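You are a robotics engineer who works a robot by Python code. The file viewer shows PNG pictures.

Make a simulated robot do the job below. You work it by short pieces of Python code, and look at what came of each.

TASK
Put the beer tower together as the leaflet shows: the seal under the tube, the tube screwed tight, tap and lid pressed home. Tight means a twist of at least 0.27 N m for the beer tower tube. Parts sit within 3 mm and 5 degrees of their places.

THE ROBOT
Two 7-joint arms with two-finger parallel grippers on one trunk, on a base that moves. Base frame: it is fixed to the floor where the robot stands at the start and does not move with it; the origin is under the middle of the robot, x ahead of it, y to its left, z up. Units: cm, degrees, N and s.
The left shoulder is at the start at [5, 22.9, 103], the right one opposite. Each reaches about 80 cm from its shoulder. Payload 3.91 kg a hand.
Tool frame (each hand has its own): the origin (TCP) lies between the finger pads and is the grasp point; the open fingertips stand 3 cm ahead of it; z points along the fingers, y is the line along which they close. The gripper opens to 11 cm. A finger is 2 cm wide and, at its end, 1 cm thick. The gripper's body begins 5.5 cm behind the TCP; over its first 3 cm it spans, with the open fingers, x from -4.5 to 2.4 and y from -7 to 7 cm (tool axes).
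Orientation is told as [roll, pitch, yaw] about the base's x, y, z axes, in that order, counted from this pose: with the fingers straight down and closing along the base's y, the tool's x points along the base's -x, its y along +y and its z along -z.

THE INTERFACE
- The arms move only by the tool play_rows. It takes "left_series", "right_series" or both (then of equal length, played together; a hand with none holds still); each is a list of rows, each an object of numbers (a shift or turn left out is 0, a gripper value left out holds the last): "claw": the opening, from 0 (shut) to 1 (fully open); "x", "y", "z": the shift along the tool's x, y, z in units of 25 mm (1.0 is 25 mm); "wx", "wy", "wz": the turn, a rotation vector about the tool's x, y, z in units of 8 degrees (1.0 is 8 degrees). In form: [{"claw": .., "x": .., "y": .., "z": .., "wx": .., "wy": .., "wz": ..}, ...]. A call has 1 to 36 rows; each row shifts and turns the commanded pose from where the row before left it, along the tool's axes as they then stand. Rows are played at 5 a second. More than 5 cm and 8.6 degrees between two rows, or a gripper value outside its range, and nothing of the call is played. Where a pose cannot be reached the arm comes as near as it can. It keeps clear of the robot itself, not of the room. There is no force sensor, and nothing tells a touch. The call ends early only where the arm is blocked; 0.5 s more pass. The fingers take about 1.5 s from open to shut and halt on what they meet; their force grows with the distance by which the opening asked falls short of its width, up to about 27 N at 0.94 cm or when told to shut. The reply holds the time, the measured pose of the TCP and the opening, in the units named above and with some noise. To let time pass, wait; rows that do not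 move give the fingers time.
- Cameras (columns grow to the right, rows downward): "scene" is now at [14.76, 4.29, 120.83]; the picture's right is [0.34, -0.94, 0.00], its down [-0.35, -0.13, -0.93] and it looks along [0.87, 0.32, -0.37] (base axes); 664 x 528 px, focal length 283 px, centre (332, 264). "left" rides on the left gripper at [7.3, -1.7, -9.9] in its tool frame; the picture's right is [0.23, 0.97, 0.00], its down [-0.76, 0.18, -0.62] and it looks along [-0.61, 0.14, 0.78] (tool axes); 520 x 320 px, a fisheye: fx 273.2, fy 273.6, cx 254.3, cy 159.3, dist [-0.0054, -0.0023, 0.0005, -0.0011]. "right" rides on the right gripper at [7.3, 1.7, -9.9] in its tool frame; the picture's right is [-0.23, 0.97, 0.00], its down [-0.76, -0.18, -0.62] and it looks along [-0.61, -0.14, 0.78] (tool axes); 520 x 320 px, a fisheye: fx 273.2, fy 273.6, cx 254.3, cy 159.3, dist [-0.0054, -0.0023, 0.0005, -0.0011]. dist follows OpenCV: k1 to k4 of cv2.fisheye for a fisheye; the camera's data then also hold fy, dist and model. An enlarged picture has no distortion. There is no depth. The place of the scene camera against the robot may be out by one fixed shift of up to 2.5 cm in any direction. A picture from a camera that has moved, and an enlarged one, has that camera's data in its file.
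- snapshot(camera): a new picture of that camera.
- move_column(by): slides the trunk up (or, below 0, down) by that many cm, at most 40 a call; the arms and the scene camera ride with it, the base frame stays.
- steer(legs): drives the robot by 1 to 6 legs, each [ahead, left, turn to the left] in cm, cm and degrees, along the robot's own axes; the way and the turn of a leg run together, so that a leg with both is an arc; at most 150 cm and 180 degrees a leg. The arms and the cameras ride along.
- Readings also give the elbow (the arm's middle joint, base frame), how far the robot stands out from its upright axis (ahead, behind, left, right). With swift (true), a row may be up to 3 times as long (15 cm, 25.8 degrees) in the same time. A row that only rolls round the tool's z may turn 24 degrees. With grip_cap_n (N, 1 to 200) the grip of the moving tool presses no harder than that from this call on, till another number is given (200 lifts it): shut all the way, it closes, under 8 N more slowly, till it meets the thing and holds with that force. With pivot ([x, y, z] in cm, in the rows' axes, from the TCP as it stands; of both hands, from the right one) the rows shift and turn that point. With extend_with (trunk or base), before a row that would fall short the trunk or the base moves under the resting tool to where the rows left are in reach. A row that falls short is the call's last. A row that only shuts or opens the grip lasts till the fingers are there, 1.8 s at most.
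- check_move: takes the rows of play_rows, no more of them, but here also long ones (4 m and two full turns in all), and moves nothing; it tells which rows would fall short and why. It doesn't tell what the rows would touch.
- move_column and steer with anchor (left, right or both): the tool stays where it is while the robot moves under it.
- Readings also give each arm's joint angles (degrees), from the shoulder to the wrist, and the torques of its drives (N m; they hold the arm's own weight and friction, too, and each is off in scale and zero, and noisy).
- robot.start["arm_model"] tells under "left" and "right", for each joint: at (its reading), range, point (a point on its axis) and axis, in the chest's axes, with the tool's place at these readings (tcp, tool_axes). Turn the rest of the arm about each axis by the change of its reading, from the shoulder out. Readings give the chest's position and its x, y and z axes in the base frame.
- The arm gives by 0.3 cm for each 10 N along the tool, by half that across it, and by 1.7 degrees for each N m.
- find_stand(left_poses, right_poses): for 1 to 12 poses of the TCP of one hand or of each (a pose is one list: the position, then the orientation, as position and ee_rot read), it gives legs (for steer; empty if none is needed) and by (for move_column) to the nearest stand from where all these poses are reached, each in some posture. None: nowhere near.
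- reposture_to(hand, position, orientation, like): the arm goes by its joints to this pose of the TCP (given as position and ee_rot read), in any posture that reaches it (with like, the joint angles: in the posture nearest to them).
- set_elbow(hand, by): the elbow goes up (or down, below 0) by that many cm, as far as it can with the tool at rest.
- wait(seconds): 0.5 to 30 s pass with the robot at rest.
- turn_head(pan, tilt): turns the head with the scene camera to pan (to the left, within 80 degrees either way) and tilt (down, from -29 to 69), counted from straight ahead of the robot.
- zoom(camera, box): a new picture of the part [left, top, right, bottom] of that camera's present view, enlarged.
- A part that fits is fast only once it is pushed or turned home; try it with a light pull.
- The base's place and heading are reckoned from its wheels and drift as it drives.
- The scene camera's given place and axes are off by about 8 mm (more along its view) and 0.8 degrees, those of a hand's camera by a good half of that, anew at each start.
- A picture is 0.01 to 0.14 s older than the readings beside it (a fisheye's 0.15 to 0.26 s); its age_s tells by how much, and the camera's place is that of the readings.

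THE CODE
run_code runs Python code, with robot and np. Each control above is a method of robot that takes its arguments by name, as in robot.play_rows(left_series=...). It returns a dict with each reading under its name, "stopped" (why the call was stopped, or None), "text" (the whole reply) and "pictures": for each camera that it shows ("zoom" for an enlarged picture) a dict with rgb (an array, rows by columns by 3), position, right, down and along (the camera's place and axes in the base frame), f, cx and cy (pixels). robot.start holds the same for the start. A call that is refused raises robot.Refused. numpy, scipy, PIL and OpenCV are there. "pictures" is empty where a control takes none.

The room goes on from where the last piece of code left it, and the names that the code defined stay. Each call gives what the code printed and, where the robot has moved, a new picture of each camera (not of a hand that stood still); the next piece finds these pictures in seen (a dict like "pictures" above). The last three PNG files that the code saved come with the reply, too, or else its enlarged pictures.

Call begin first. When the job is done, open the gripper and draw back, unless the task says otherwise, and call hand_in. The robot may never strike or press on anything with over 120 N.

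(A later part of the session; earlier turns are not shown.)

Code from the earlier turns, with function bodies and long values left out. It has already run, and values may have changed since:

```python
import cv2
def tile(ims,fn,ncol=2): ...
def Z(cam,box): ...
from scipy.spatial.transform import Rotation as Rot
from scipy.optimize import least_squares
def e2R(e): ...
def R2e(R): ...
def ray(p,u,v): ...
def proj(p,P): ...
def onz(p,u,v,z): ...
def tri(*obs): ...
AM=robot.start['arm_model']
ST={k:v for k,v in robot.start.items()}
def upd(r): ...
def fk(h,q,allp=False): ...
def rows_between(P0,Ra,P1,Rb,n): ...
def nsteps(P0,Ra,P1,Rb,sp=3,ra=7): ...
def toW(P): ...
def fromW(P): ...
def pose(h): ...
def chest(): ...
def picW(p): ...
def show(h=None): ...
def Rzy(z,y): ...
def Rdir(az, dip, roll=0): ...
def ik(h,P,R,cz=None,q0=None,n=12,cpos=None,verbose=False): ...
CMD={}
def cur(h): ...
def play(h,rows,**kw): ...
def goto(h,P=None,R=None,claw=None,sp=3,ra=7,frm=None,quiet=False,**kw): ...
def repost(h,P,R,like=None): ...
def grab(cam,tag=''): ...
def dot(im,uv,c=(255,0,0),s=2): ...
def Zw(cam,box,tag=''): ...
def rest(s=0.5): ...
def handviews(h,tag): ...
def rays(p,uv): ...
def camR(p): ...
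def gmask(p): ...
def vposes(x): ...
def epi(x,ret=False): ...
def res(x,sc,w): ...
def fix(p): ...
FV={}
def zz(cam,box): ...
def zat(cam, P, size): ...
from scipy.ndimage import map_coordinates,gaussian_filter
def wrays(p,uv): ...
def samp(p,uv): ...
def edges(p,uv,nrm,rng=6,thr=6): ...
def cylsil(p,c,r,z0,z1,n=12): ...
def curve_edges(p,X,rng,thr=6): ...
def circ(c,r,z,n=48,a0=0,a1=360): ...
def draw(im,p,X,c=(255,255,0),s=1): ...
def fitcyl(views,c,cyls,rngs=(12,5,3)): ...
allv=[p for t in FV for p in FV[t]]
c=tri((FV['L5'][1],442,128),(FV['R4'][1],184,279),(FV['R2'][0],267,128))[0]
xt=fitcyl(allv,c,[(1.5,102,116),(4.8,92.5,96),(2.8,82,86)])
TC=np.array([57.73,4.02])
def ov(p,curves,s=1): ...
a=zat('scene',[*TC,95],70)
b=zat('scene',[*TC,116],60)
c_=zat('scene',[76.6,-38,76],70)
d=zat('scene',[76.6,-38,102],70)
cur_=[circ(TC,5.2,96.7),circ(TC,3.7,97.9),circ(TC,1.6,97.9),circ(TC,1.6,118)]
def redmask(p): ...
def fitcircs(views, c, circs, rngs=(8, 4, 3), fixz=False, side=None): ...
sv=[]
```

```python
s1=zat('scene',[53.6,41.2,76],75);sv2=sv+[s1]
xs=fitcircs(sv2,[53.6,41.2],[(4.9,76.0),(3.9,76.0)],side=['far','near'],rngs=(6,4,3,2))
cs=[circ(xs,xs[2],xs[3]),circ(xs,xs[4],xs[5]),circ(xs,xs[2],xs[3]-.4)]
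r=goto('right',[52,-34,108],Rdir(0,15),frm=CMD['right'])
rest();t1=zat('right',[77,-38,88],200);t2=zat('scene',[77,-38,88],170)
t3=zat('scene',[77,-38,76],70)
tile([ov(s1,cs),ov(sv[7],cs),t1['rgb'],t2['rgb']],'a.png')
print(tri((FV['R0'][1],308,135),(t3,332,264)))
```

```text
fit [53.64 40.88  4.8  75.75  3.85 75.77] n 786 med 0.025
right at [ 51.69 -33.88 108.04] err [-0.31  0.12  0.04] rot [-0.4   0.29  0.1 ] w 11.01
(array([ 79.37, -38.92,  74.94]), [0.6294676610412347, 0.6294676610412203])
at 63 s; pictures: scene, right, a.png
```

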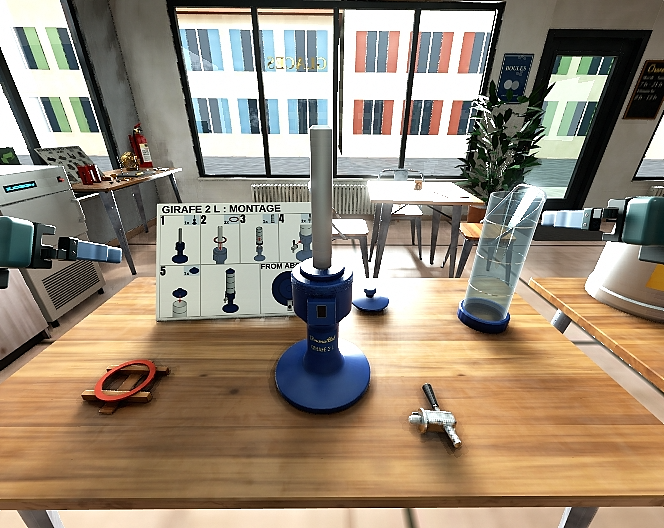

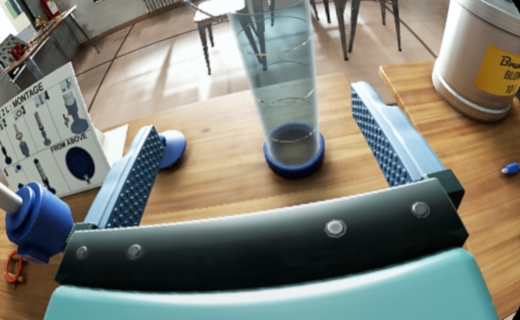

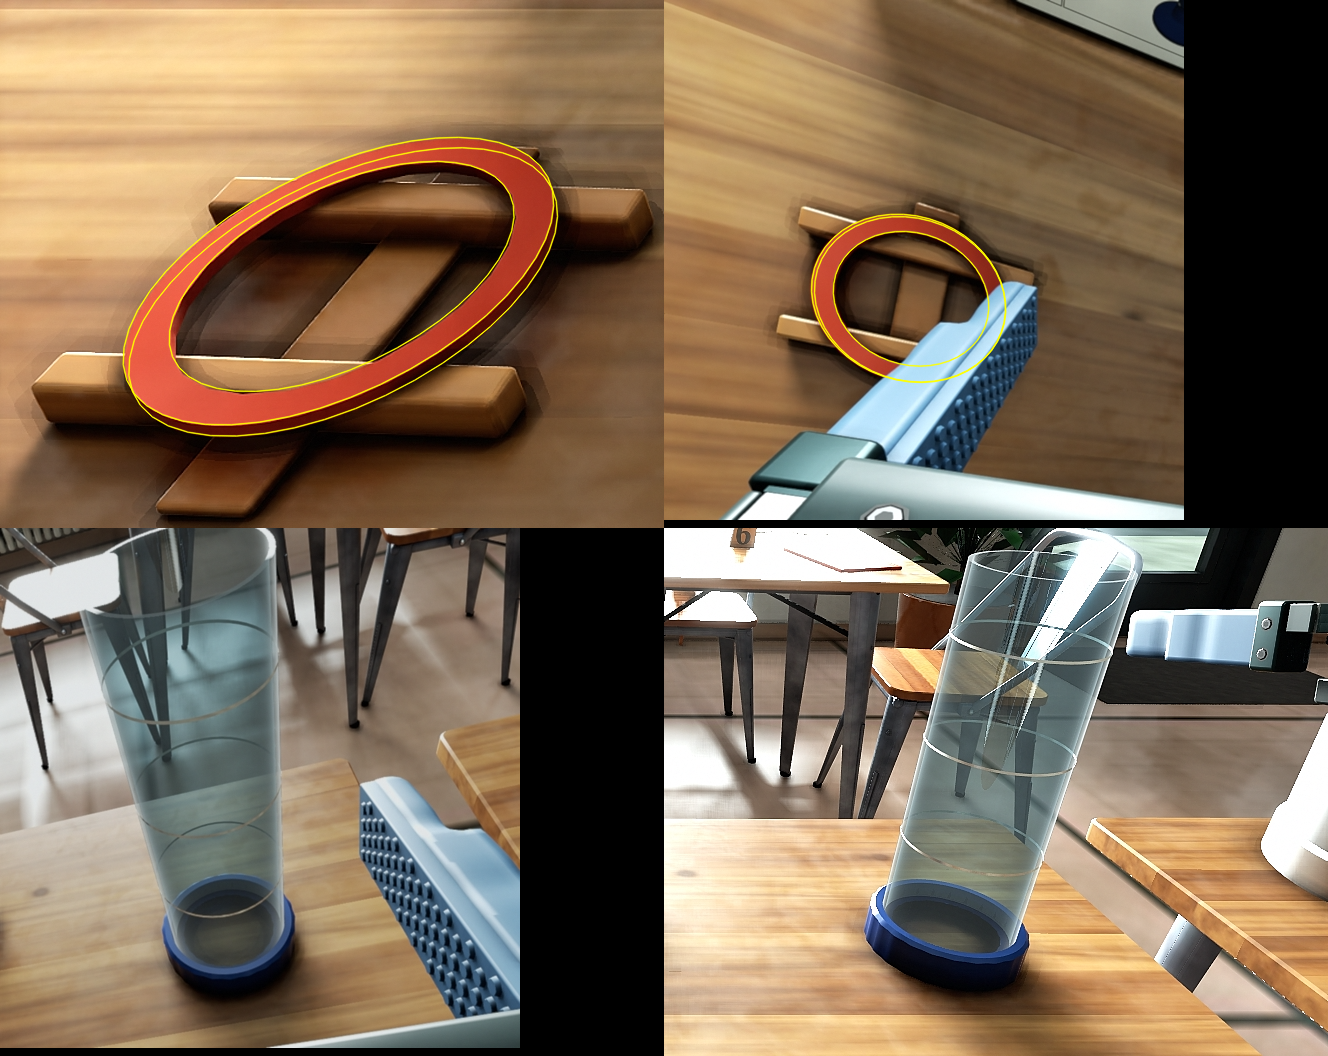

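```python
STD=('t:','left_','right_','trunk travel','robot x','stands out','chest ','head pan','left joints','right joints')
def upd(r):
    for k,v in r.items():
        if k not in('pictures',): ST[k]=v
    ex=[l for l in r['text'].split('\n') if l.strip() and not l.startswith(STD)]
    if ex: print('NOTE:',' | '.join(ex))
    if r.get('stopped'): print('STOPPED:',r['stopped'])
    r['extra']=ex
    return r
def settle(h,P=None,R=None,tol=0.06,rt=0.15,n=3):
    P=CMD[h][0] if P is None else np.array(P,float);R=CMD[h][1] if R is None else R
    for i in range(n):
        P1,R1=pose(h);e=np.linalg.norm(P1-P);a=np.degrees(Rot.from_matrix(R1@R.T).magnitude())
        if e<tol and a<rt: break
        if e>1.5 or a>4: print('settle: too far',e,a);break
        goto(h,P,R,quiet=True)
    P1,R1=pose(h);print(h,'settled',P1,'err',P1-P,'rot',np.degrees(Rot.from_matrix(R1@R.T).as_rotvec()),'w',ST[h+'_grip_width'])
def chk(h,poses,frm=None,sp=4,ra=8):
    P0,Ra=frm or pose(h);rows=[]
    for P,R in poses:
        P=np.array(P,float);rows+=rows_between(P0,Ra,P,R,1 if np.degrees(Rot.from_matrix(Ra.T@R).magnitude())<1 else 3);P0,Ra=P,R
    r=robot.check_move(**{h+'_series':rows});print(r['text']);return r
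SE=np.array([53.64,40.88,75.58]);dS=35
RS=Rdir(0,dS)
# contact so that lowest fingertip corner is 0.7 below the ring's mid plane, centred on the chord
low=RS@np.array([-1,0,3.]);hh=0.7;td=np.tan(np.radians(dS))
cont=RS.T@(low+np.array([(hh*td-hh/td)/2,0,hh]));print(cont)
PS=SE-RS@cont;print(PS)
RS2=Rdir(-35,dS)
chk('left',[(PS+[0,0,8],RS),(PS,RS),(PS+[0,0,20],RS),(np.r_[TC+[-4,16],123]-RS2@cont,RS2),(np.r_[TC,123]-RS2@cont,RS2),(np.r_[TC,97]-RS2@cont,RS2)])
goto('left',PS+[0,0,6],RS);settle('left');rest();show('left')
l1=zz('left',[130,20,390,280]);s1=zat('scene',SE+[-3,0,4],130)
P,R=pose('left')
def fingers(h,w=None):
    P,R=pose(h);w=(ST[h+'_grip_width'] if w is None else w)/2;out=[]
    for s in(-1,1): out.append(np.array([P+R@np.array(q) for q in([1,s*w,-3],[1,s*w,3],[-1,s*w,3],[-1,s*w,-3])]))
    return out
tile([ov(l1,cs[:2]+fingers('left')),ov(s1,cs[:2]+fingers('left'))],'a.png')
```

```text
[-0.57  0.    2.39]
[52.01 40.88 77.42]
left hand would fall short: row 4, 9, 10 (row 4: joint 1, 5 at its end (1 is at the shoulder); short by 1.6 cm and 0.0 degrees; another posture of the arm reaches the last pose; with extend_with the robot looks for a place from which the rows are in reach)
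left at [51.87 40.56 83.45] err [-0.15 -0.32  0.03] rot [ 0.06 -0.3   0.03] w 11.0
left settled [52.21 40.89 83.37] err [ 0.2   0.01 -0.05] rot [-0.23 -0.2  -0.48] w 11.0
left P [52.21 40.87 83.36] x [ 0.57 -0.    0.82] y [-0.01 -1.    0.  ] z [ 0.82 -0.01 -0.57] w 11.0 
   q [-55.2, 100.5, 34.1, 111.7, -149.5, 28.4, 71.6] tq [7.62, 6.84, 6.26, -0.1, -0.38, -0.24, 0.01] el [ 11.41  53.26 105.83]
   t 67.5 chest [ -0.11  -0.16 103.13] base [17.38, 4.98, 16.4]
at 67 s; pictures: scene, left, a.png
```

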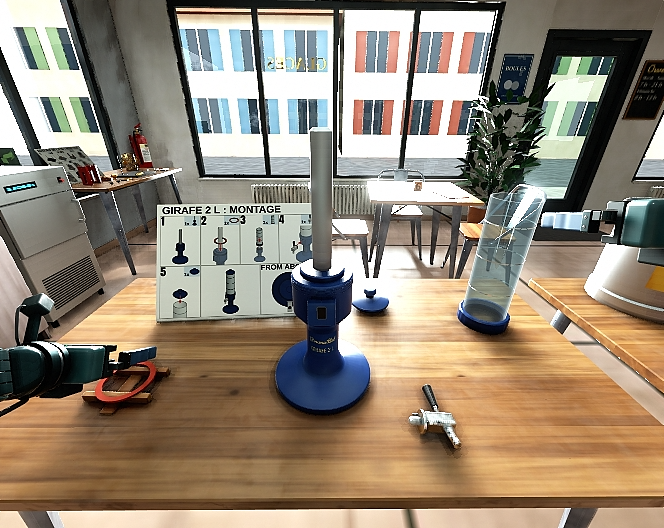

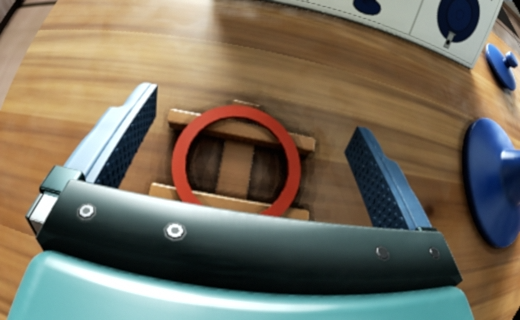

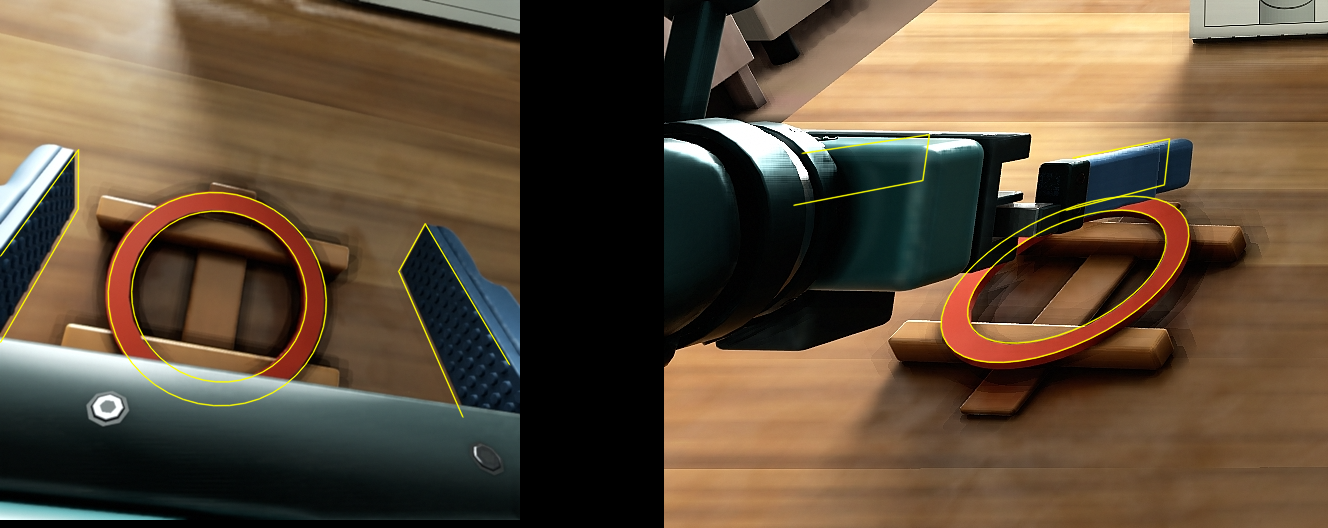

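```python
goto('left',PS+[0,0,17],RS)
o=ik('left',PS+[0,0,17],RS,q0=[40,60,-50,120,30,-50,-120],verbose=True)
repost('left',PS+[0,0,16],RS,like=o[3])
path=[(PS+[0,0,8],RS),(PS,RS),(PS+[0,0,20],RS),(np.r_[TC+[-4,16],123]-RS2@cont,RS2),(np.r_[TC,123]-RS2@cont,RS2),(np.r_[TC,97]-RS2@cont,RS2)]
chk('left',path)
```

```text
left at [51.55 40.81 94.42] err [-0.46 -0.07  0.  ] rot [-0.23 -0.1   0.12] w 11.0
  err 0.00 margin 30 [  55.   84.  -49.  114.   59.  -50. -142.] elbow [  9.  53. 102.]
left P [52.08 40.78 93.64] x [ 0.57 -0.    0.82] y [-0. -1. -0.] z [ 0.82  0.   -0.57] w 11.0 
   q [-67.5, 94.7, 72.2, 114.3, 60.8, -46.9, -139.2] tq [5.98, 3.4, 5.68, -0.04, -0.26, 0.52, 0.0] el [  9.15  53.76 102.62]
   t 73.4 chest [  0.04  -0.16 101.59] base [17.38, 4.98, 16.4]
left hand would fall short: row 7, 8 (row 7: joint 2 at its end (1 is at the shoulder); short by 5.8 cm and 0.0 degrees; another posture of the arm reaches the last pose; with extend_with the robot looks for a place from which the rows are in reach)
at 73 s; pictures: scene, left
```

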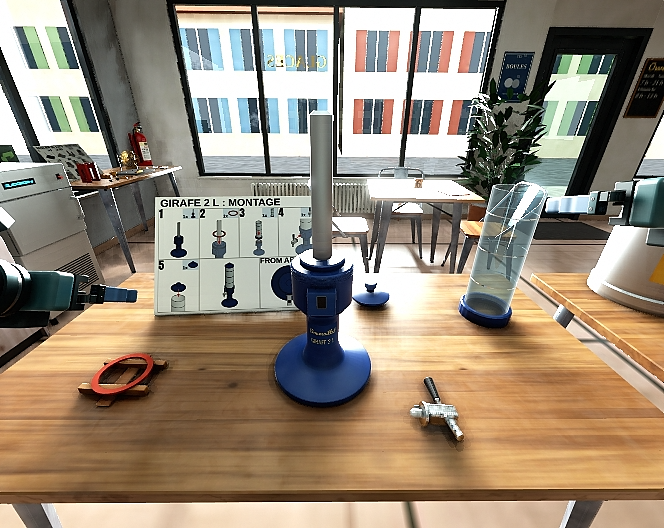

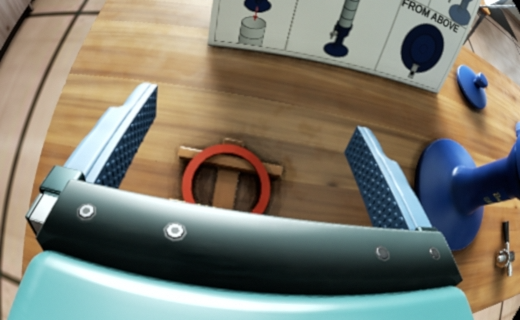

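```python
r=upd(robot.set_elbow(hand='left',by=-12));show('left')
chk('left',path)
```

```text
NOTE: left hand out of reach, approached as far as the arm can: row 1
left P [52.06 40.8  93.49] x [ 0.57 -0.    0.82] y [-0. -1. -0.] z [ 0.82  0.   -0.57] w 11.0 
   q [-67.6, 94.6, 72.1, 114.3, 60.7, -46.9, -139.1] tq [7.61, 4.35, 6.7, -0.53, -0.37, 0.63, -0.02] el [  9.31  53.48 102.87]
   t 73.8 chest [ -0.    -0.16 101.29] base [17.38, 4.98, 16.4]
left hand would fall short: row 7, 8 (row 7: joint 2 at its end (1 is at the shoulder); short by 5.9 cm and 0.0 degrees; another posture of the arm reaches the last pose; with extend_with the robot looks for a place from which the rows are in reach)
at 74 s; pictures: scene
```

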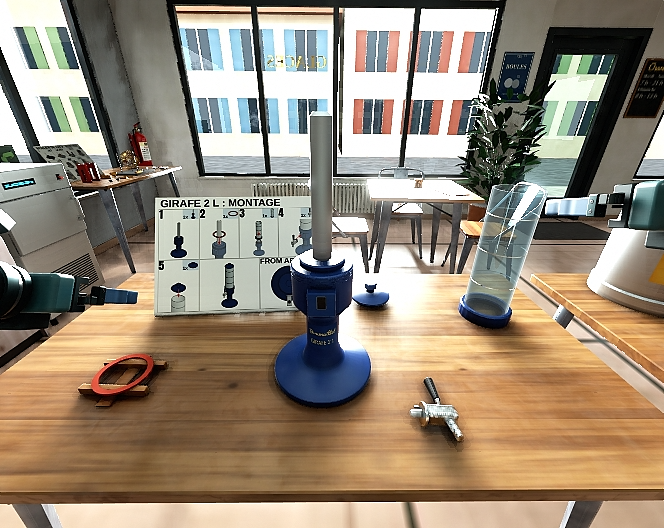

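```python
def ikq(h,P,R,qref,wq=0.01,cz=None,cpos=None,idx=(0,1,2)):
    c,cR=chest()
    if cpos is not None: c=np.array(cpos,float)
    if cz is not None: c=np.array([c[0],c[1],cz])
    Pc=cR.T@(np.asarray(P,float)-c);Rc=cR.T@R;rg=np.array(AM[h]['range']);qref=np.array(qref,float);idx=list(idx)
    def f(q):
        p,r=fk(h,q);return np.r_[p-Pc,np.degrees(Rot.from_matrix(Rc.T@r).as_rotvec())*.5,wq*(q-qref)[idx]]
    s=least_squares(f,np.clip(qref,rg[:,0]+.1,rg[:,1]-.1),bounds=(rg[:,0],rg[:,1]),max_nfev=80)
    print('  ik err %.2f'%np.linalg.norm(s.fun[:6]),np.round(s.x),'elbow',np.round(cR@fk(h,s.x,True)[2][3]+c));return s.x
Pt=PS+[0,0,14]
q=ikq('left',Pt,RS,[20,45,-15,114,40,-70,-140]);q2=ikq('left',Pt,RS,[20,45,-15,114,-140,70,40])
for P,R in path:
    ikq('left',P,R,[30,45,-25,114,40,-70,-140],cz=103)
repost('left',Pt,RS,like=q)
chk('left',path)
```

```text
ik err 0.01 [  20.   56.    4.  115.   48.  -73. -161.] elbow [13. 48. 86.]
  ik err 0.01 [  20.   56.    4.  115. -132.   73.   19.] elbow [13. 48. 86.]
  ik err 0.02 [  17.   77.  -22.  113.   45.  -44. -139.] elbow [ 9. 53. 96.]
  ik err 0.01 [  11.   71.  -26.  108.   32.  -36. -134.] elbow [ 9. 52. 93.]
  ik err 0.01 [  28.   62.   -1.  114.   54.  -75. -158.] elbow [14. 50. 91.]
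  ik err 0.03 [  97.   32.  -27.   83.   73. -103. -172.] elbow [ 31.  38. 108.]
  ik err 0.02 [  98.    7.  -27.   73.   52. -100. -168.] elbow [ 35.  25. 109.]
  ik err 0.01 [  58.   17.  -33.  105.   42.  -85. -164.] elbow [31. 31. 88.]
left P [52.12 40.99 91.43] x [ 0.58 -0.    0.82] y [ 0. -1. -0.] z [ 0.82  0.   -0.58] w 11.0 
   q [-65.4, 94.7, 67.3, 114.4, 58.5, -45.1, -137.0] tq [7.01, 5.53, 6.4, -0.01, -0.46, 0.58, 0.03] el [  9.45  53.55 101.79]
   t 77.6 chest [  0.07  -0.16 100.82] base [17.38, 4.98, 16.4]
left hand would fall short: row 7, 8 (row 7: joint 2 at its end (1 is at the shoulder); short by 6.2 cm and 0.0 degrees; another posture of the arm reaches the last pose; with extend_with the robot looks for a place from which the rows are in reach)
at 78 s; pictures: scene, left
```

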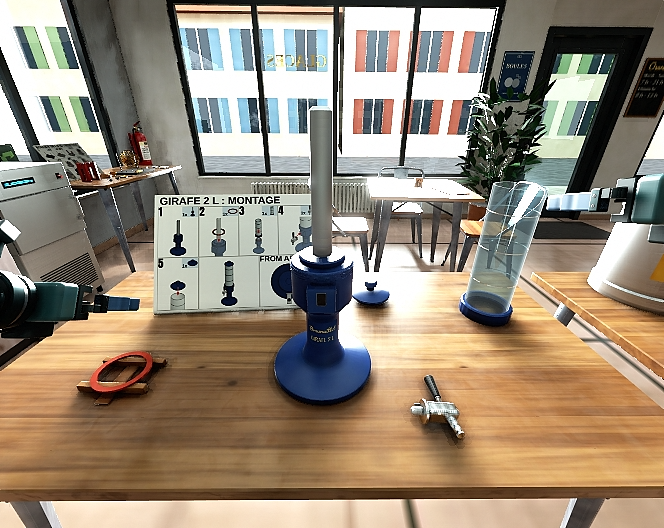

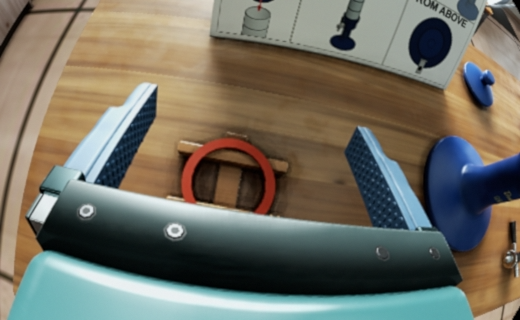

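```python
r=upd(robot.move_column(by=14,anchor='both'));show()
chk('left',path)
```

```text
left P [52.04 40.83 91.45] x [ 0.58 -0.    0.82] y [ 0. -1. -0.] z [ 0.82  0.   -0.58] w 11.0 
   q [-66.3, 102.2, 39.6, 109.9, 19.7, -27.8, -98.3] tq [8.34, 4.06, 6.08, 0.34, -0.28, 0.06, -0.06] el [ 12.71  52.76 116.31]
right P [ 51.67 -33.86 108.03] x [0.26 0.01 0.96] y [ 0.   -1.    0.01] z [ 0.96 -0.   -0.26] w 11.01 
   q [133.1, 79.8, -139.5, 127.7, 13.3, -44.0, -92.2] tq [7.68, -6.13, 6.18, -0.5, -0.55, 0.02, -0.14] el [ 10.73 -53.52 118.19]
   t 80.2 chest [ -0.04  -0.17 114.48] base [17.38, 4.98, 16.4]
left hand would fall short: row 2, 3, 8 (row 2: joint 1 at its end (1 is at the shoulder); short by 5.5 cm and 0.0 degrees; another posture of the arm reaches the last pose; with extend_with the robot looks for a place from which the rows are in reach)
at 80 s; pictures: scene
```

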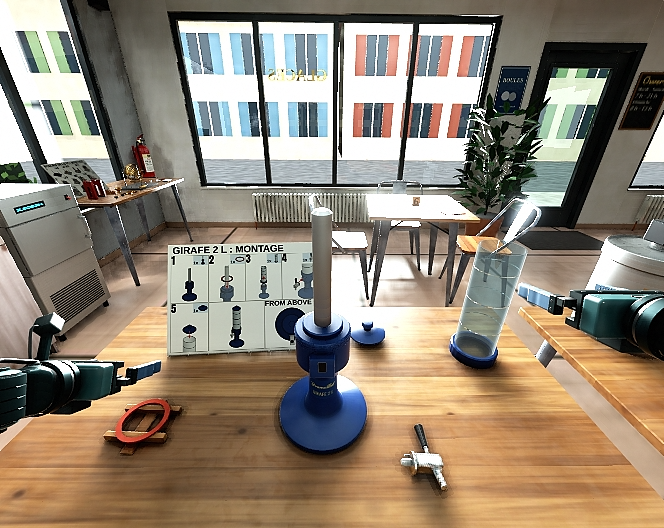

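```python
Pt=np.array([48,44,98.])
q=ikq('left',Pt,RS,[10,45,-15,114,40,-70,-140])
try: repost('left',Pt,RS,like=q)
except robot.Refused as e: print(e)
chk('left',path)
```

```text
ik err 0.01 [  -1.   48.   21.  117.   48.  -67. -172.] elbow [ 6. 46. 94.]
left P [47.98 44.02 97.93] x [0.58 0.   0.82] y [-0. -1.  0.] z [ 0.82 -0.   -0.58] w 11.0 
   q [-12.3, 65.0, 18.1, 117.0, 51.7, -52.6, -158.3] tq [5.01, 10.42, 6.25, 2.34, -0.15, 0.93, -0.03] el [  3.99  51.48 101.92]
   t 82.7 chest [  0.    -0.13 114.85] base [17.38, 4.98, 16.4]
every row is in reach
at 83 s; pictures: scene, left
```

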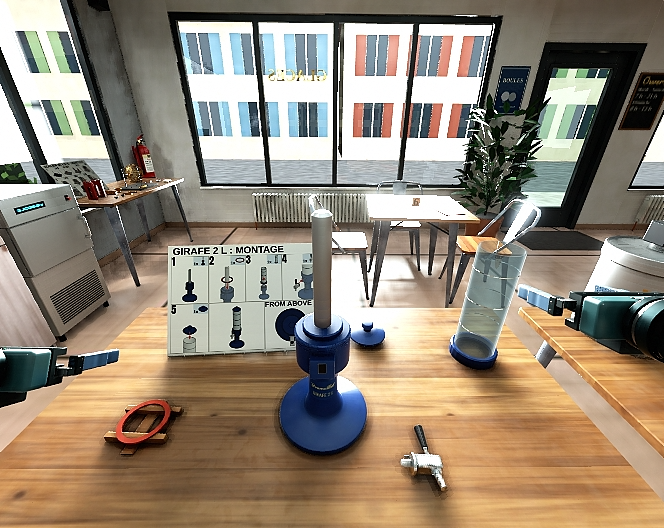

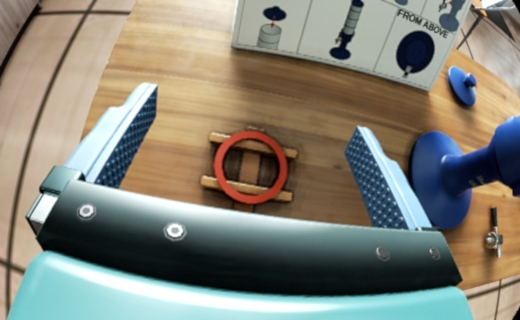

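```python
goto('left',PS+[0,0,3],RS)
for i in range(3):
    rest();P,R=pose('left');print('  rest',P-CMD['left'][0],np.degrees(Rot.from_matrix(R@RS.T).as_rotvec()))
    goto('left',PS+[0,0,3],RS)
show('left')
```

```text
left at [52.34 40.72 80.62] err [ 0.33 -0.16  0.2 ] rot [-0.17 -0.1   0.  ] w 11.0
  rest [ 0.33 -0.14  0.22] [-0.17 -0.1   0.  ]
left at [51.88 40.84 80.29] err [-0.13 -0.04 -0.13] rot [ 0.46 -0.2   0.11] w 11.0
  rest [-0.1  -0.06 -0.12] [ 0.4  -0.2   0.02]
left at [52.03 41.03 80.5 ] err [0.01 0.15 0.08] rot [-0.11 -0.2   0.19] w 11.0
  rest [0.01 0.13 0.08] [-0.11 -0.2   0.19]
left at [51.78 40.95 80.34] err [-0.23  0.07 -0.08] rot [-0.12  0.4  -0.01] w 11.0
left P [51.78 40.95 80.34] x [0.58 0.   0.82] y [-0. -1.  0.] z [ 0.82 -0.   -0.58] w 11.0 
   q [2.0, 54.3, -16.8, 97.8, 27.2, -32.0, -148.5] tq [7.18, 10.24, 5.42, 3.88, -0.18, 0.69, 0.01] el [ 7.6  47.57 96.03]
   t 87.5 chest [ -0.1   -0.12 114.69] base [17.38, 4.98, 16.4]
at 88 s; pictures: scene, left
```

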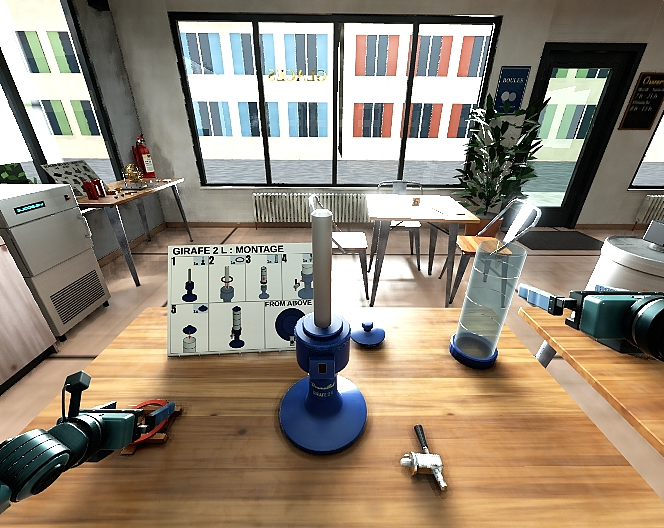

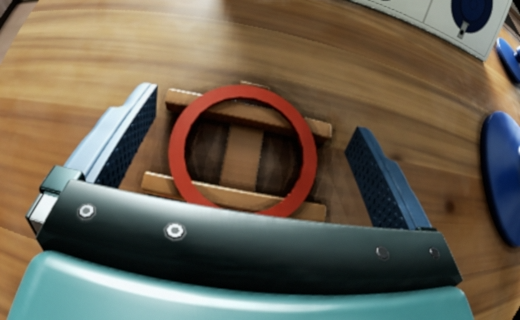

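```python
def err(h):
    P1,R1=pose(h);P,R=CMD[h];return P1-P,np.degrees(Rot.from_matrix(R1@R.T).as_rotvec())
def nudge(h,dP=(0,0,0),dr=(0,0,0),n=1,**kw):
    P0,Ra=pose(h);R=Rot.from_rotvec(np.radians(dr)).as_matrix()@Ra
    return play(h,rows_between(P0,Ra,P0+np.array(dP,float),R,n),**kw)
def settle(h,P=None,R=None,tol=0.08,rt=0.3,n=6,g=0.5,quiet=False):
    if P is not None or R is not None: CMD[h]=(CMD[h][0] if P is None else np.array(P,float),CMD[h][1] if R is None else R)
    for i in range(n):
        e,a=err(h)
        if np.linalg.norm(e)<tol and np.linalg.norm(a)<rt: break
        if np.linalg.norm(e)>1.5 or np.linalg.norm(a)>4: print('settle: too far',e,a);break
        nudge(h,-g*e,-g*a)
    e,a=err(h)
    if not quiet: print(h,'settled',i,pose(h)[0],'err',e,'rot',a,'w',ST[h+'_grip_width'])
def mv(h,P=None,R=None,**kw):
    e,a=err(h);ok=np.linalg.norm(e)<0.6 and np.linalg.norm(a)<1.5
    frm=CMD[h] if ok else pose(h)
    return goto(h,frm[0] if P is None else P,frm[1] if R is None else R,frm=frm,**kw)
settle('left')
mv('left',PS+[0,0,0.8],sp=0.8);settle('left')
mv('left',PS,sp=0.3);settle('left');rest()
l1=zz('left',[100,10,400,310]);s1=zat('scene',SE+[-3,0,2],110)
tile([ov(l1,cs[:2]+fingers('left')),ov(s1,cs[:2]+fingers('left'))],'a.png')
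```

```text
left settled 5 [51.88 40.91 80.41] err [-0.13  0.03 -0.01] rot [-0.11  0.   -0.21] w 11.0
left at [52.1  40.86 78.18] err [ 0.09 -0.02 -0.04] rot [-0.11 -0.   -0.11] w 11.0
left settled 3 [51.98 40.9  78.26] err [-0.03  0.02  0.04] rot [ 0.11 -0.    0.01] w 11.0
left at [51.91 40.87 77.32] err [-0.1  -0.01 -0.1 ] rot [ 0.11 -0.    0.01] w 11.0
left settled 5 [51.97 40.91 77.32] err [-0.04  0.03 -0.1 ] rot [-0.06 -0.    0.07] w 11.0
at 97 s; pictures: scene, left, a.png
```

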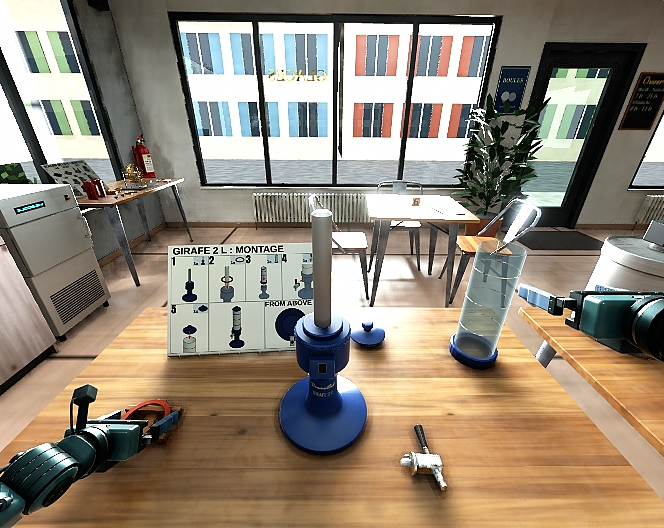

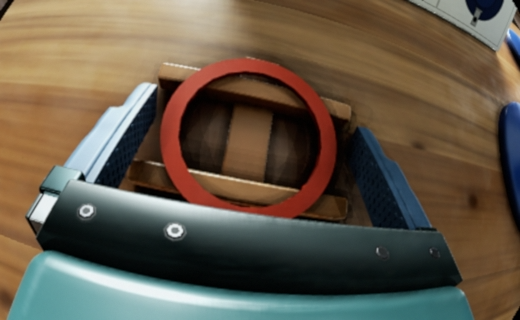

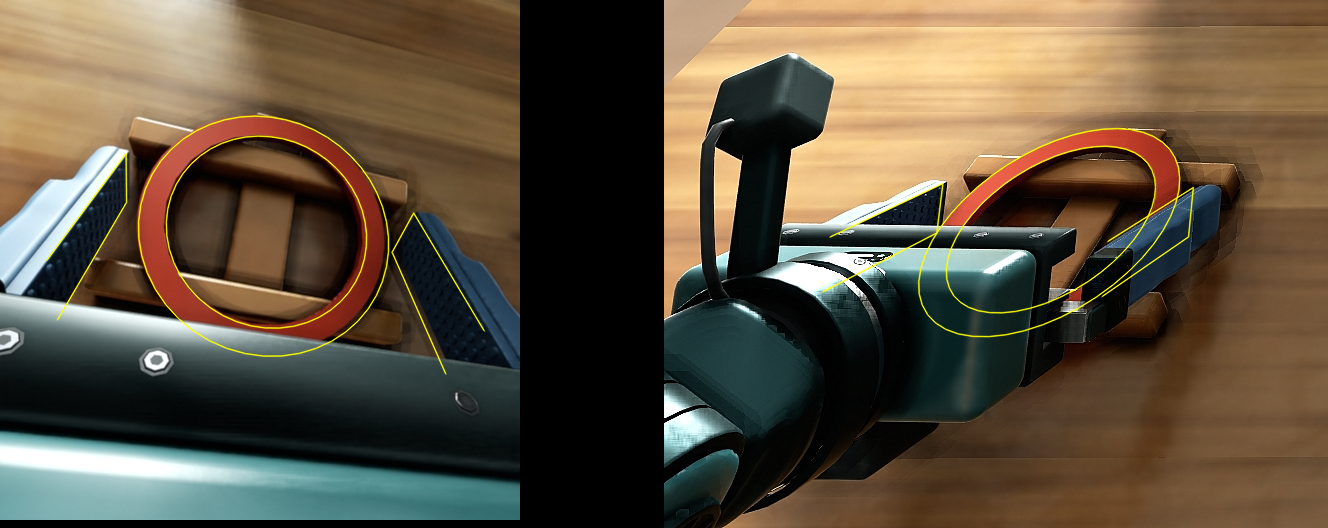

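```python
def grip(h,c,cap=None,n=3):
    kw={} if cap is None else dict(grip_cap_n=cap)
    r=play(h,[dict(claw=c)]+[{}]*n,**kw);print(h,'width',ST[h+'_grip_width']);return r
grip('left',0,cap=12)
mv('left',PS+[0,0,3],sp=0.6);rest()
P,R=pose('left');c=P+R@cont
cs2=[circ(c,4.8,c[2]+.18),circ(c,3.85,c[2]+.18)]
l1=zz('left',[100,10,400,310]);s1=zat('scene',c+[-1,0,0],90)
tile([ov(l1,cs2+fingers('left')),ov(s1,cs2+fingers('left'))],'a.png')
```

```text
left width 9.54
left at [52.   40.89 80.49] err [-0.01  0.01  0.07] rot [-0.06 -0.    0.07] w 9.54
at 101 s; pictures: scene, left, a.png
```

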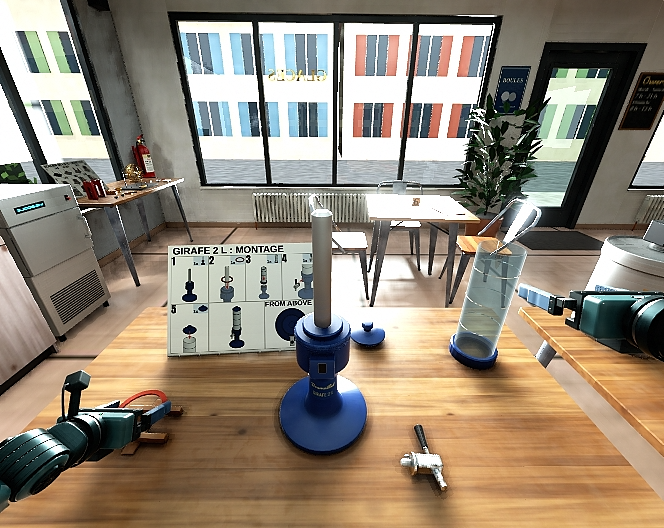

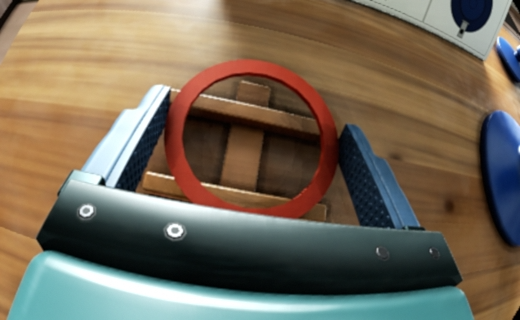

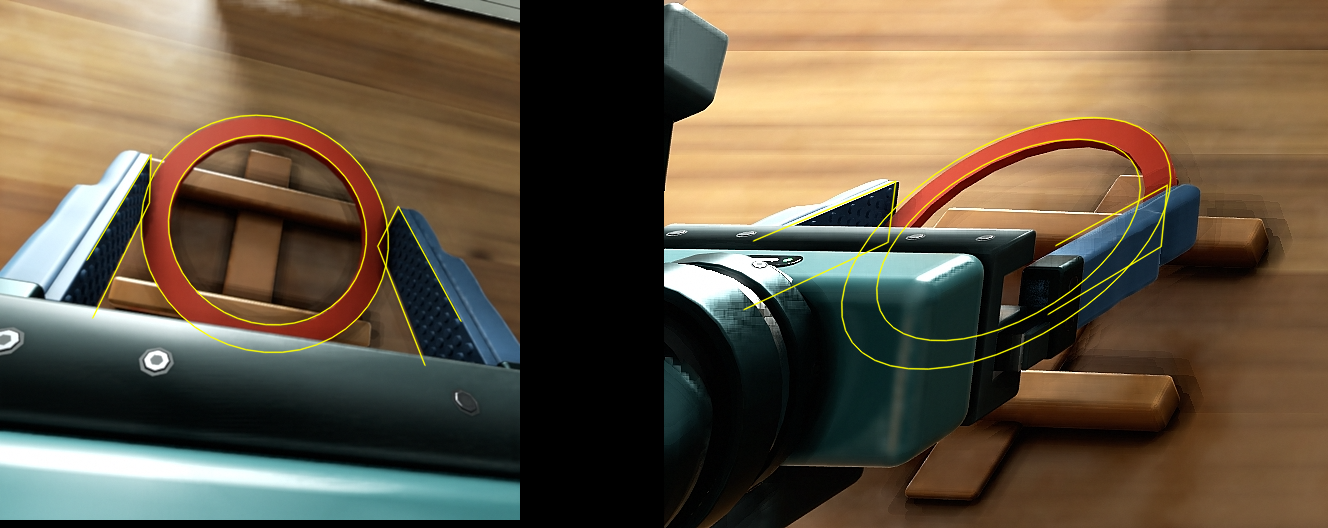

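```python
def ringto(c,R=None,**kw):
    R=RS2 if R is None else R
    return mv('left',np.array(c,float)-R@cont,R,**kw)
ringto([53.6,38,98],RS,sp=2.5)
ringto([TC[0]-4,TC[1]+17,122],sp=2.5,ra=5)
ringto([TC[0],TC[1],121.5],sp=2);settle('left');rest();show('left')
P,R=pose('left');c=P+R@cont
cs2=[circ(c,4.8,c[2]+.18),circ(c,3.85,c[2]+.18),circ(TC,1.6,118.4),circ(TC,3.72,97.6)]
l1=zz('left',[100,10,400,310]);s1=zat('scene',c+[-1,2,0],130)
tile([ov(l1,cs2),ov(s1,cs2)],'a.png')
```

```text
left at [ 51.86  37.92 100.12] err [-0.11 -0.08  0.28] rot [0.   0.   0.05] w 9.54
left at [ 52.25  22.06 123.87] err [-0.14  0.11  0.03] rot [0.26 0.06 0.3 ] w 9.54
left at [ 56.34   4.97 123.26] err [-0.06  0.02 -0.08] rot [ 0.26  0.06 -0.2 ] w 9.54
left settled 5 [ 56.49   5.17 123.38] err [0.09 0.21 0.04] rot [ 0.2  -0.02 -0.2 ] w 9.54
left P [ 56.29   4.94 123.29] x [ 0.47 -0.33  0.82] y [-0.58 -0.82 -0.  ] z [ 0.67 -0.47 -0.57] w 9.54 
   q [84.0, 21.5, -42.5, 94.6, 59.3, -86.3, -157.0] tq [13.8, -0.04, 5.04, 0.78, -0.31, 0.85, 0.0] el [ 34.22  33.01 112.88]
   t 111.6 chest [ -0.05  -0.11 114.67] base [17.38, 4.98, 16.4]
at 112 s; pictures: scene, left, a.png
```

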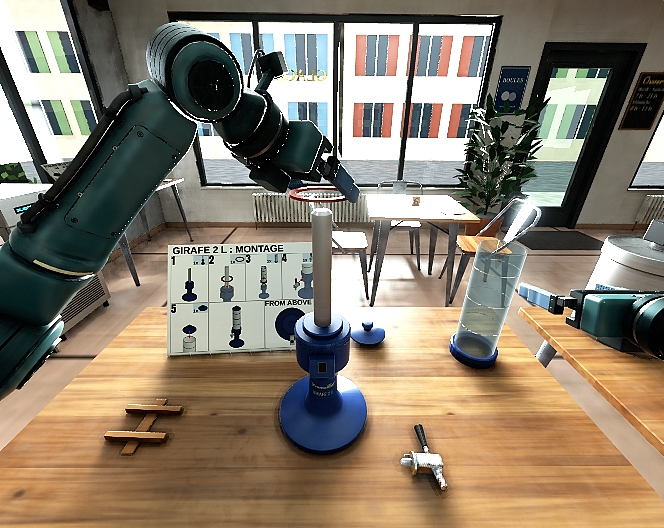

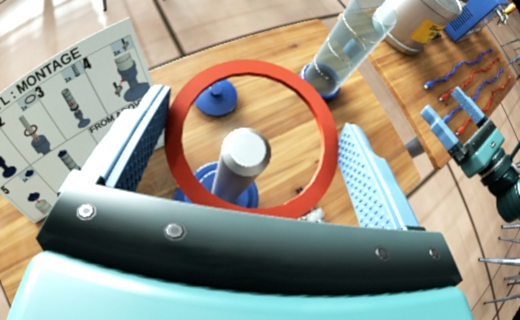

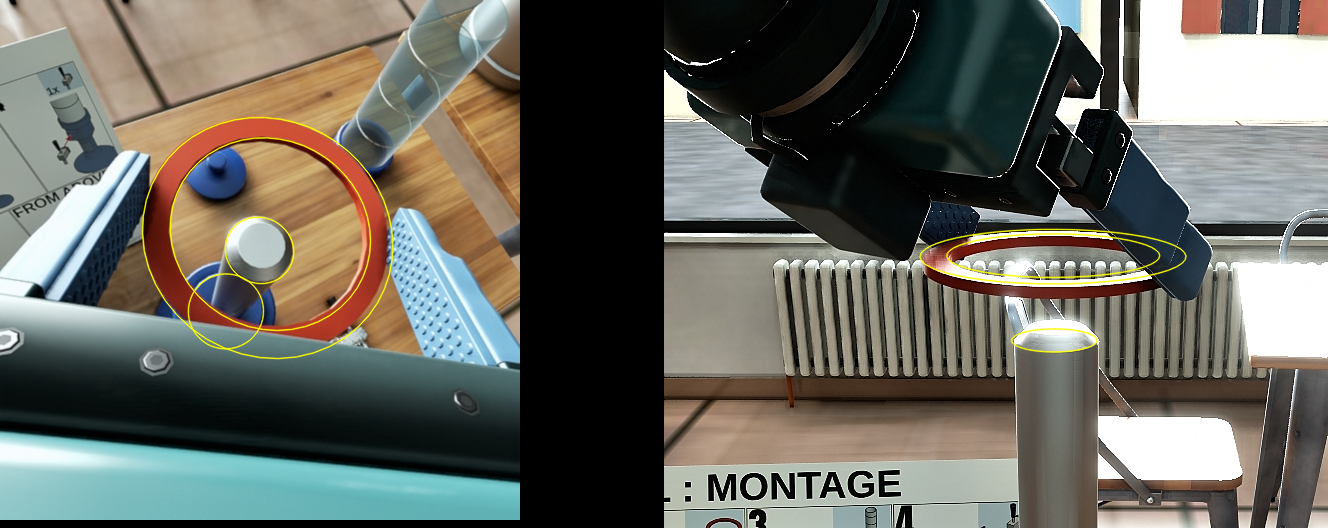

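```python
for i in range(4):
    rest();print(*err('left'),chest()[0])
ringto([TC[0],TC[1],112],sp=1.5)
ringto([TC[0],TC[1],100],sp=1.5)
for i in range(5):
    rest();print(*err('left'),chest()[0])
P,R=pose('left');c=P+R@cont
cs2=[circ(c,4.8,c[2]+.18),circ(c,3.85,c[2]+.18),circ(TC,3.72,97.6)]
l1=zz('left',[120,20,380,280]);s1=zat('scene',c+[-1,0,-1],80)
tile([ov(l1,cs2),ov(s1,cs2)],'a.png');show('left')
```

```text
[-0.11 -0.01 -0.04] [ 0.2  -0.02 -0.2 ] [ -0.05  -0.11 114.67]
[-0.11 -0.01 -0.05] [ 0.2  -0.02 -0.2 ] [ -0.05  -0.11 114.67]
[-0.11 -0.01 -0.05] [ 0.2  -0.02 -0.2 ] [ -0.05  -0.11 114.67]
[-0.11 -0.01 -0.05] [ 0.2  -0.02 -0.2 ] [ -0.05  -0.11 114.67]
left at [ 56.32   4.92 113.75] err [-0.07 -0.03 -0.09] rot [ 0.2  -0.02 -0.2 ] w 9.54
left at [ 56.39   4.94 101.8 ] err [-0.01 -0.02 -0.04] rot [ 0.2  -0.02 -0.2 ] w 9.54
[-0.02 -0.03  0.01] [ 0.2  -0.02 -0.2 ] [ -0.07  -0.09 114.85]
[-0.01  0.03  0.07] [ 0.2  -0.02 -0.2 ] [ -0.07  -0.09 114.85]
[-0.02  0.02  0.07] [ 0.2  -0.02 -0.2 ] [ -0.07  -0.09 114.85]
[-0.03  0.02  0.07] [ 0.2  -0.02 -0.2 ] [ -0.07  -0.09 114.85]
[-0.02  0.03  0.06] [ 0.2  -0.02 -0.2 ] [ -0.07  -0.09 114.85]
left P [ 56.37   4.98 101.9 ] x [ 0.47 -0.33  0.82] y [-0.58 -0.82 -0.  ] z [ 0.67 -0.47 -0.57] w 9.54 
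   q [55.4, 29.1, -49.5, 106.2, 42.3, -66.2, -155.9] tq [12.45, 0.93, 5.51, 2.72, -0.33, 0.82, 0.0] el [28.72 36.56 99.88]
   t 120.0 chest [ -0.07  -0.09 114.85] base [17.38, 4.98, 16.4]
at 120 s; pictures: scene, left, a.png
```

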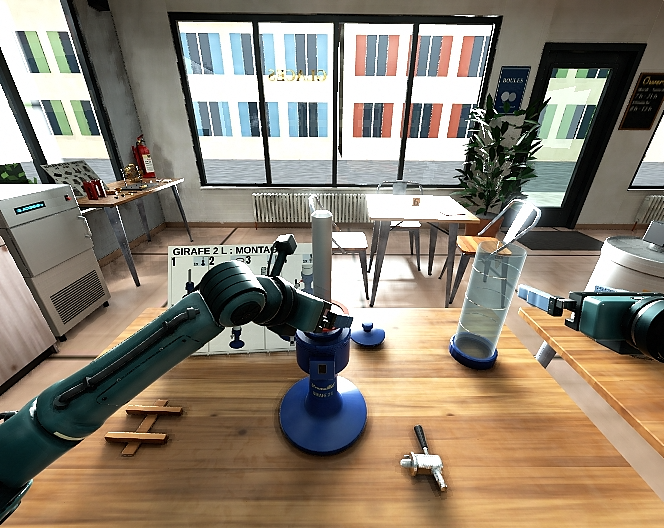

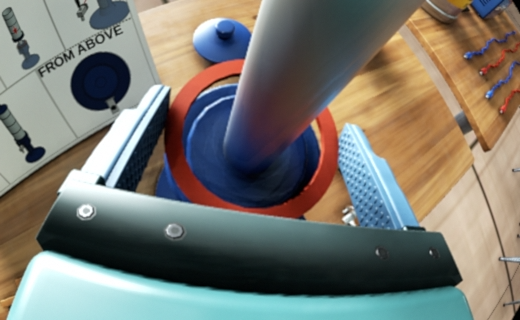

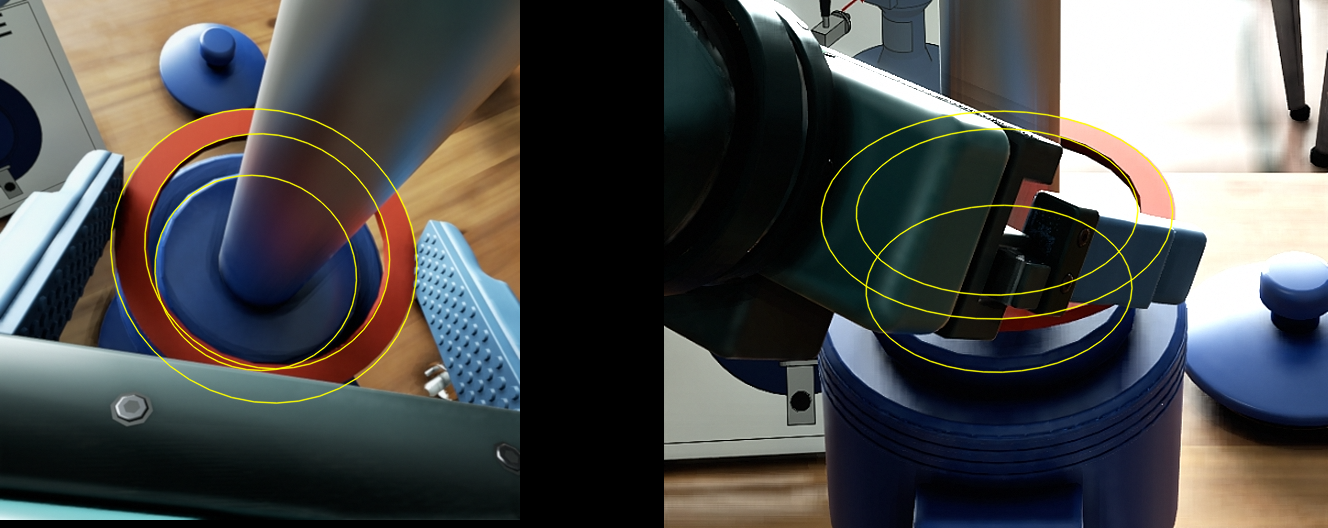

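```python
def settle(h,P=None,R=None,tol=0.08,rt=0.35,n=4,g=0.7,quiet=False):
    if P is not None or R is not None: CMD[h]=(CMD[h][0] if P is None else np.array(P,float),CMD[h][1] if R is None else R)
    for i in range(n+1):
        rest(0.8);e,a=err(h)
        if (np.linalg.norm(e)<tol and np.linalg.norm(a)<rt) or i==n: break
        if np.linalg.norm(e)>1.5 or np.linalg.norm(a)>4: print('settle: too far',e,a);break
        nudge(h,-g*e,-g*a if np.linalg.norm(a)>=rt else (0,0,0))
    if not quiet: print(h,'settled',i,pose(h)[0],'err',e,'rot',a,'w',ST[h+'_grip_width'])
ringto([TC[0],TC[1],98.3],sp=0.5);settle('left')
P,R=pose('left');c=P+R@cont
l1=zz('left',[150,40,350,240])
cs2=[circ(c,3.85,c[2]+.18),circ(TC,3.72,97.6)]
tile([cv2.resize(l1['rgb'],None,fx=1.5,fy=1.5,interpolation=cv2.INTER_CUBIC),ov(l1,cs2,1.5)],'a.png')
```

```text
left at [ 56.33   4.9  100.24] err [-0.07 -0.05  0.1 ] rot [ 0.15  0.02 -0.29] w 9.54
left settled 4 [ 56.4    4.89 100.19] err [ 0.   -0.06  0.05] rot [ 0.2  -0.02 -0.2 ] w 9.54
at 127 s; pictures: scene, left, a.png
```

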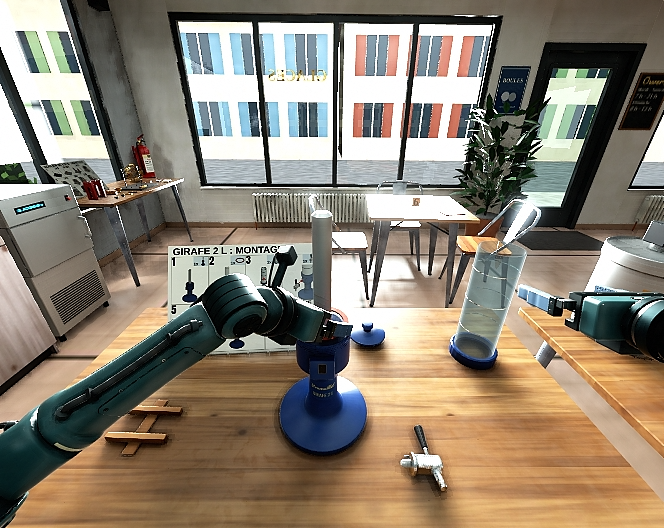

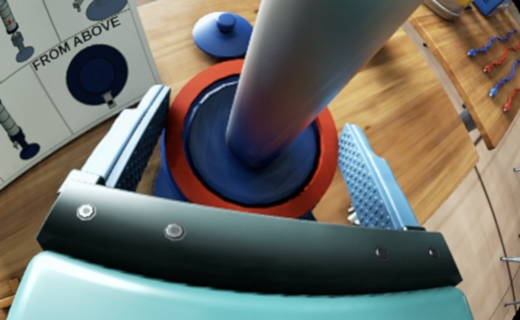

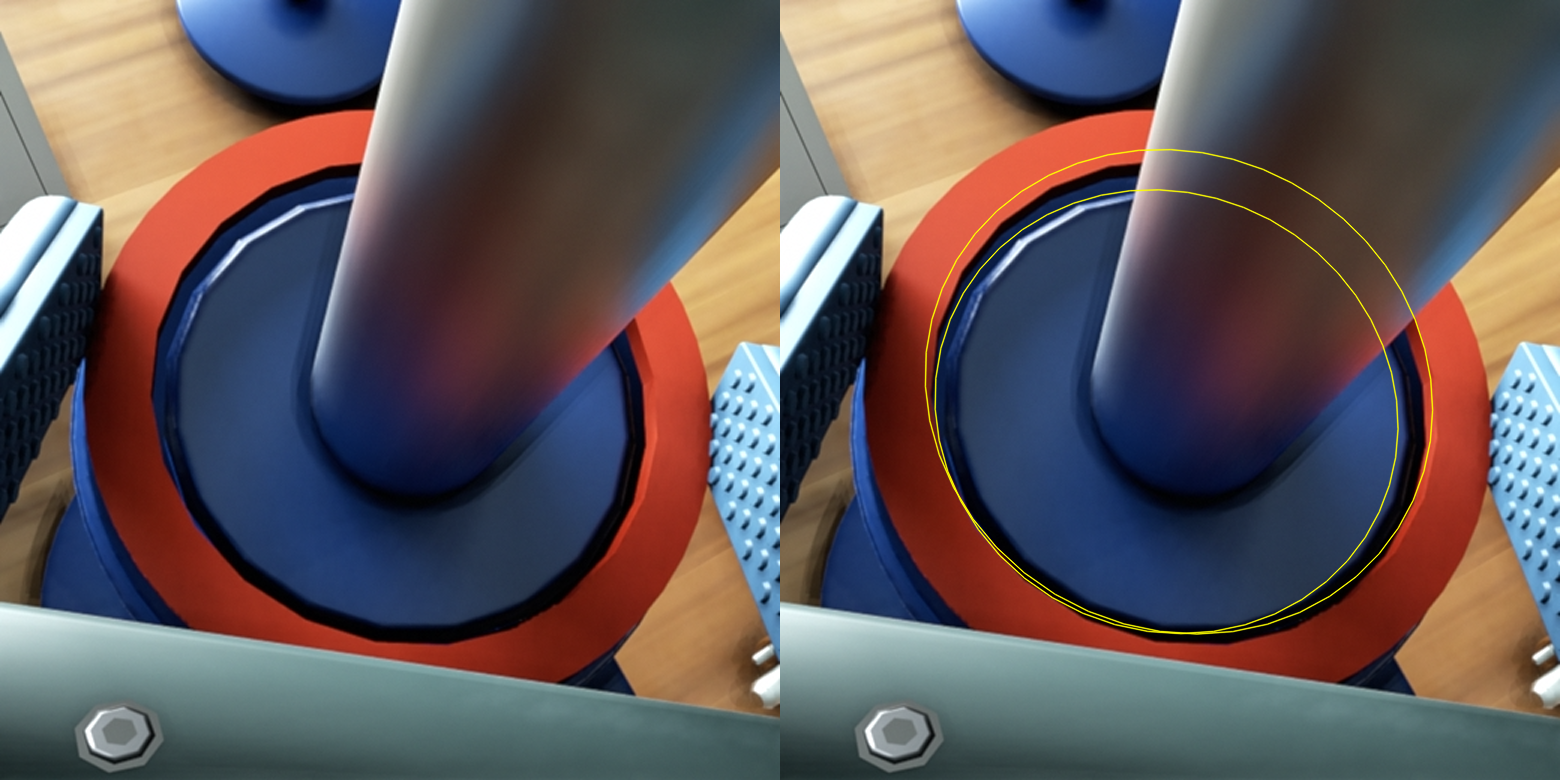

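```python
fw=np.array([np.cos(np.radians(-35)),np.sin(np.radians(-35)),0]);rt_=RS2[:,1]
c0=np.r_[TC,0]+0.09*fw+0.08*rt_
ringto(c0+[0,0,98.3]);rest()
ringto(c0+[0,0,97.55],sp=0.2);rest(0.8);print(*err('left'))
l1=zz('left',[150,40,350,240])
grip('left',1);rest()
l2=zz('left',[150,40,350,240])
tile([cv2.resize(l['rgb'],None,fx=1.5,fy=1.5,interpolation=cv2.INTER_CUBIC) for l in(l1,l2)],'a.png')
```

```text
left at [ 56.4    4.89 100.19] err [-0.03  0.05  0.05] rot [ 0.2  -0.02 -0.2 ] w 9.54
left at [56.55  4.91 99.53] err [0.13 0.07 0.14] rot [ 0.05 -0.03 -0.17] w 9.54
[0.13 0.08 0.13] [-0.   -0.   -0.15]
left width 10.99
at 131 s; pictures: scene, left, a.png
```

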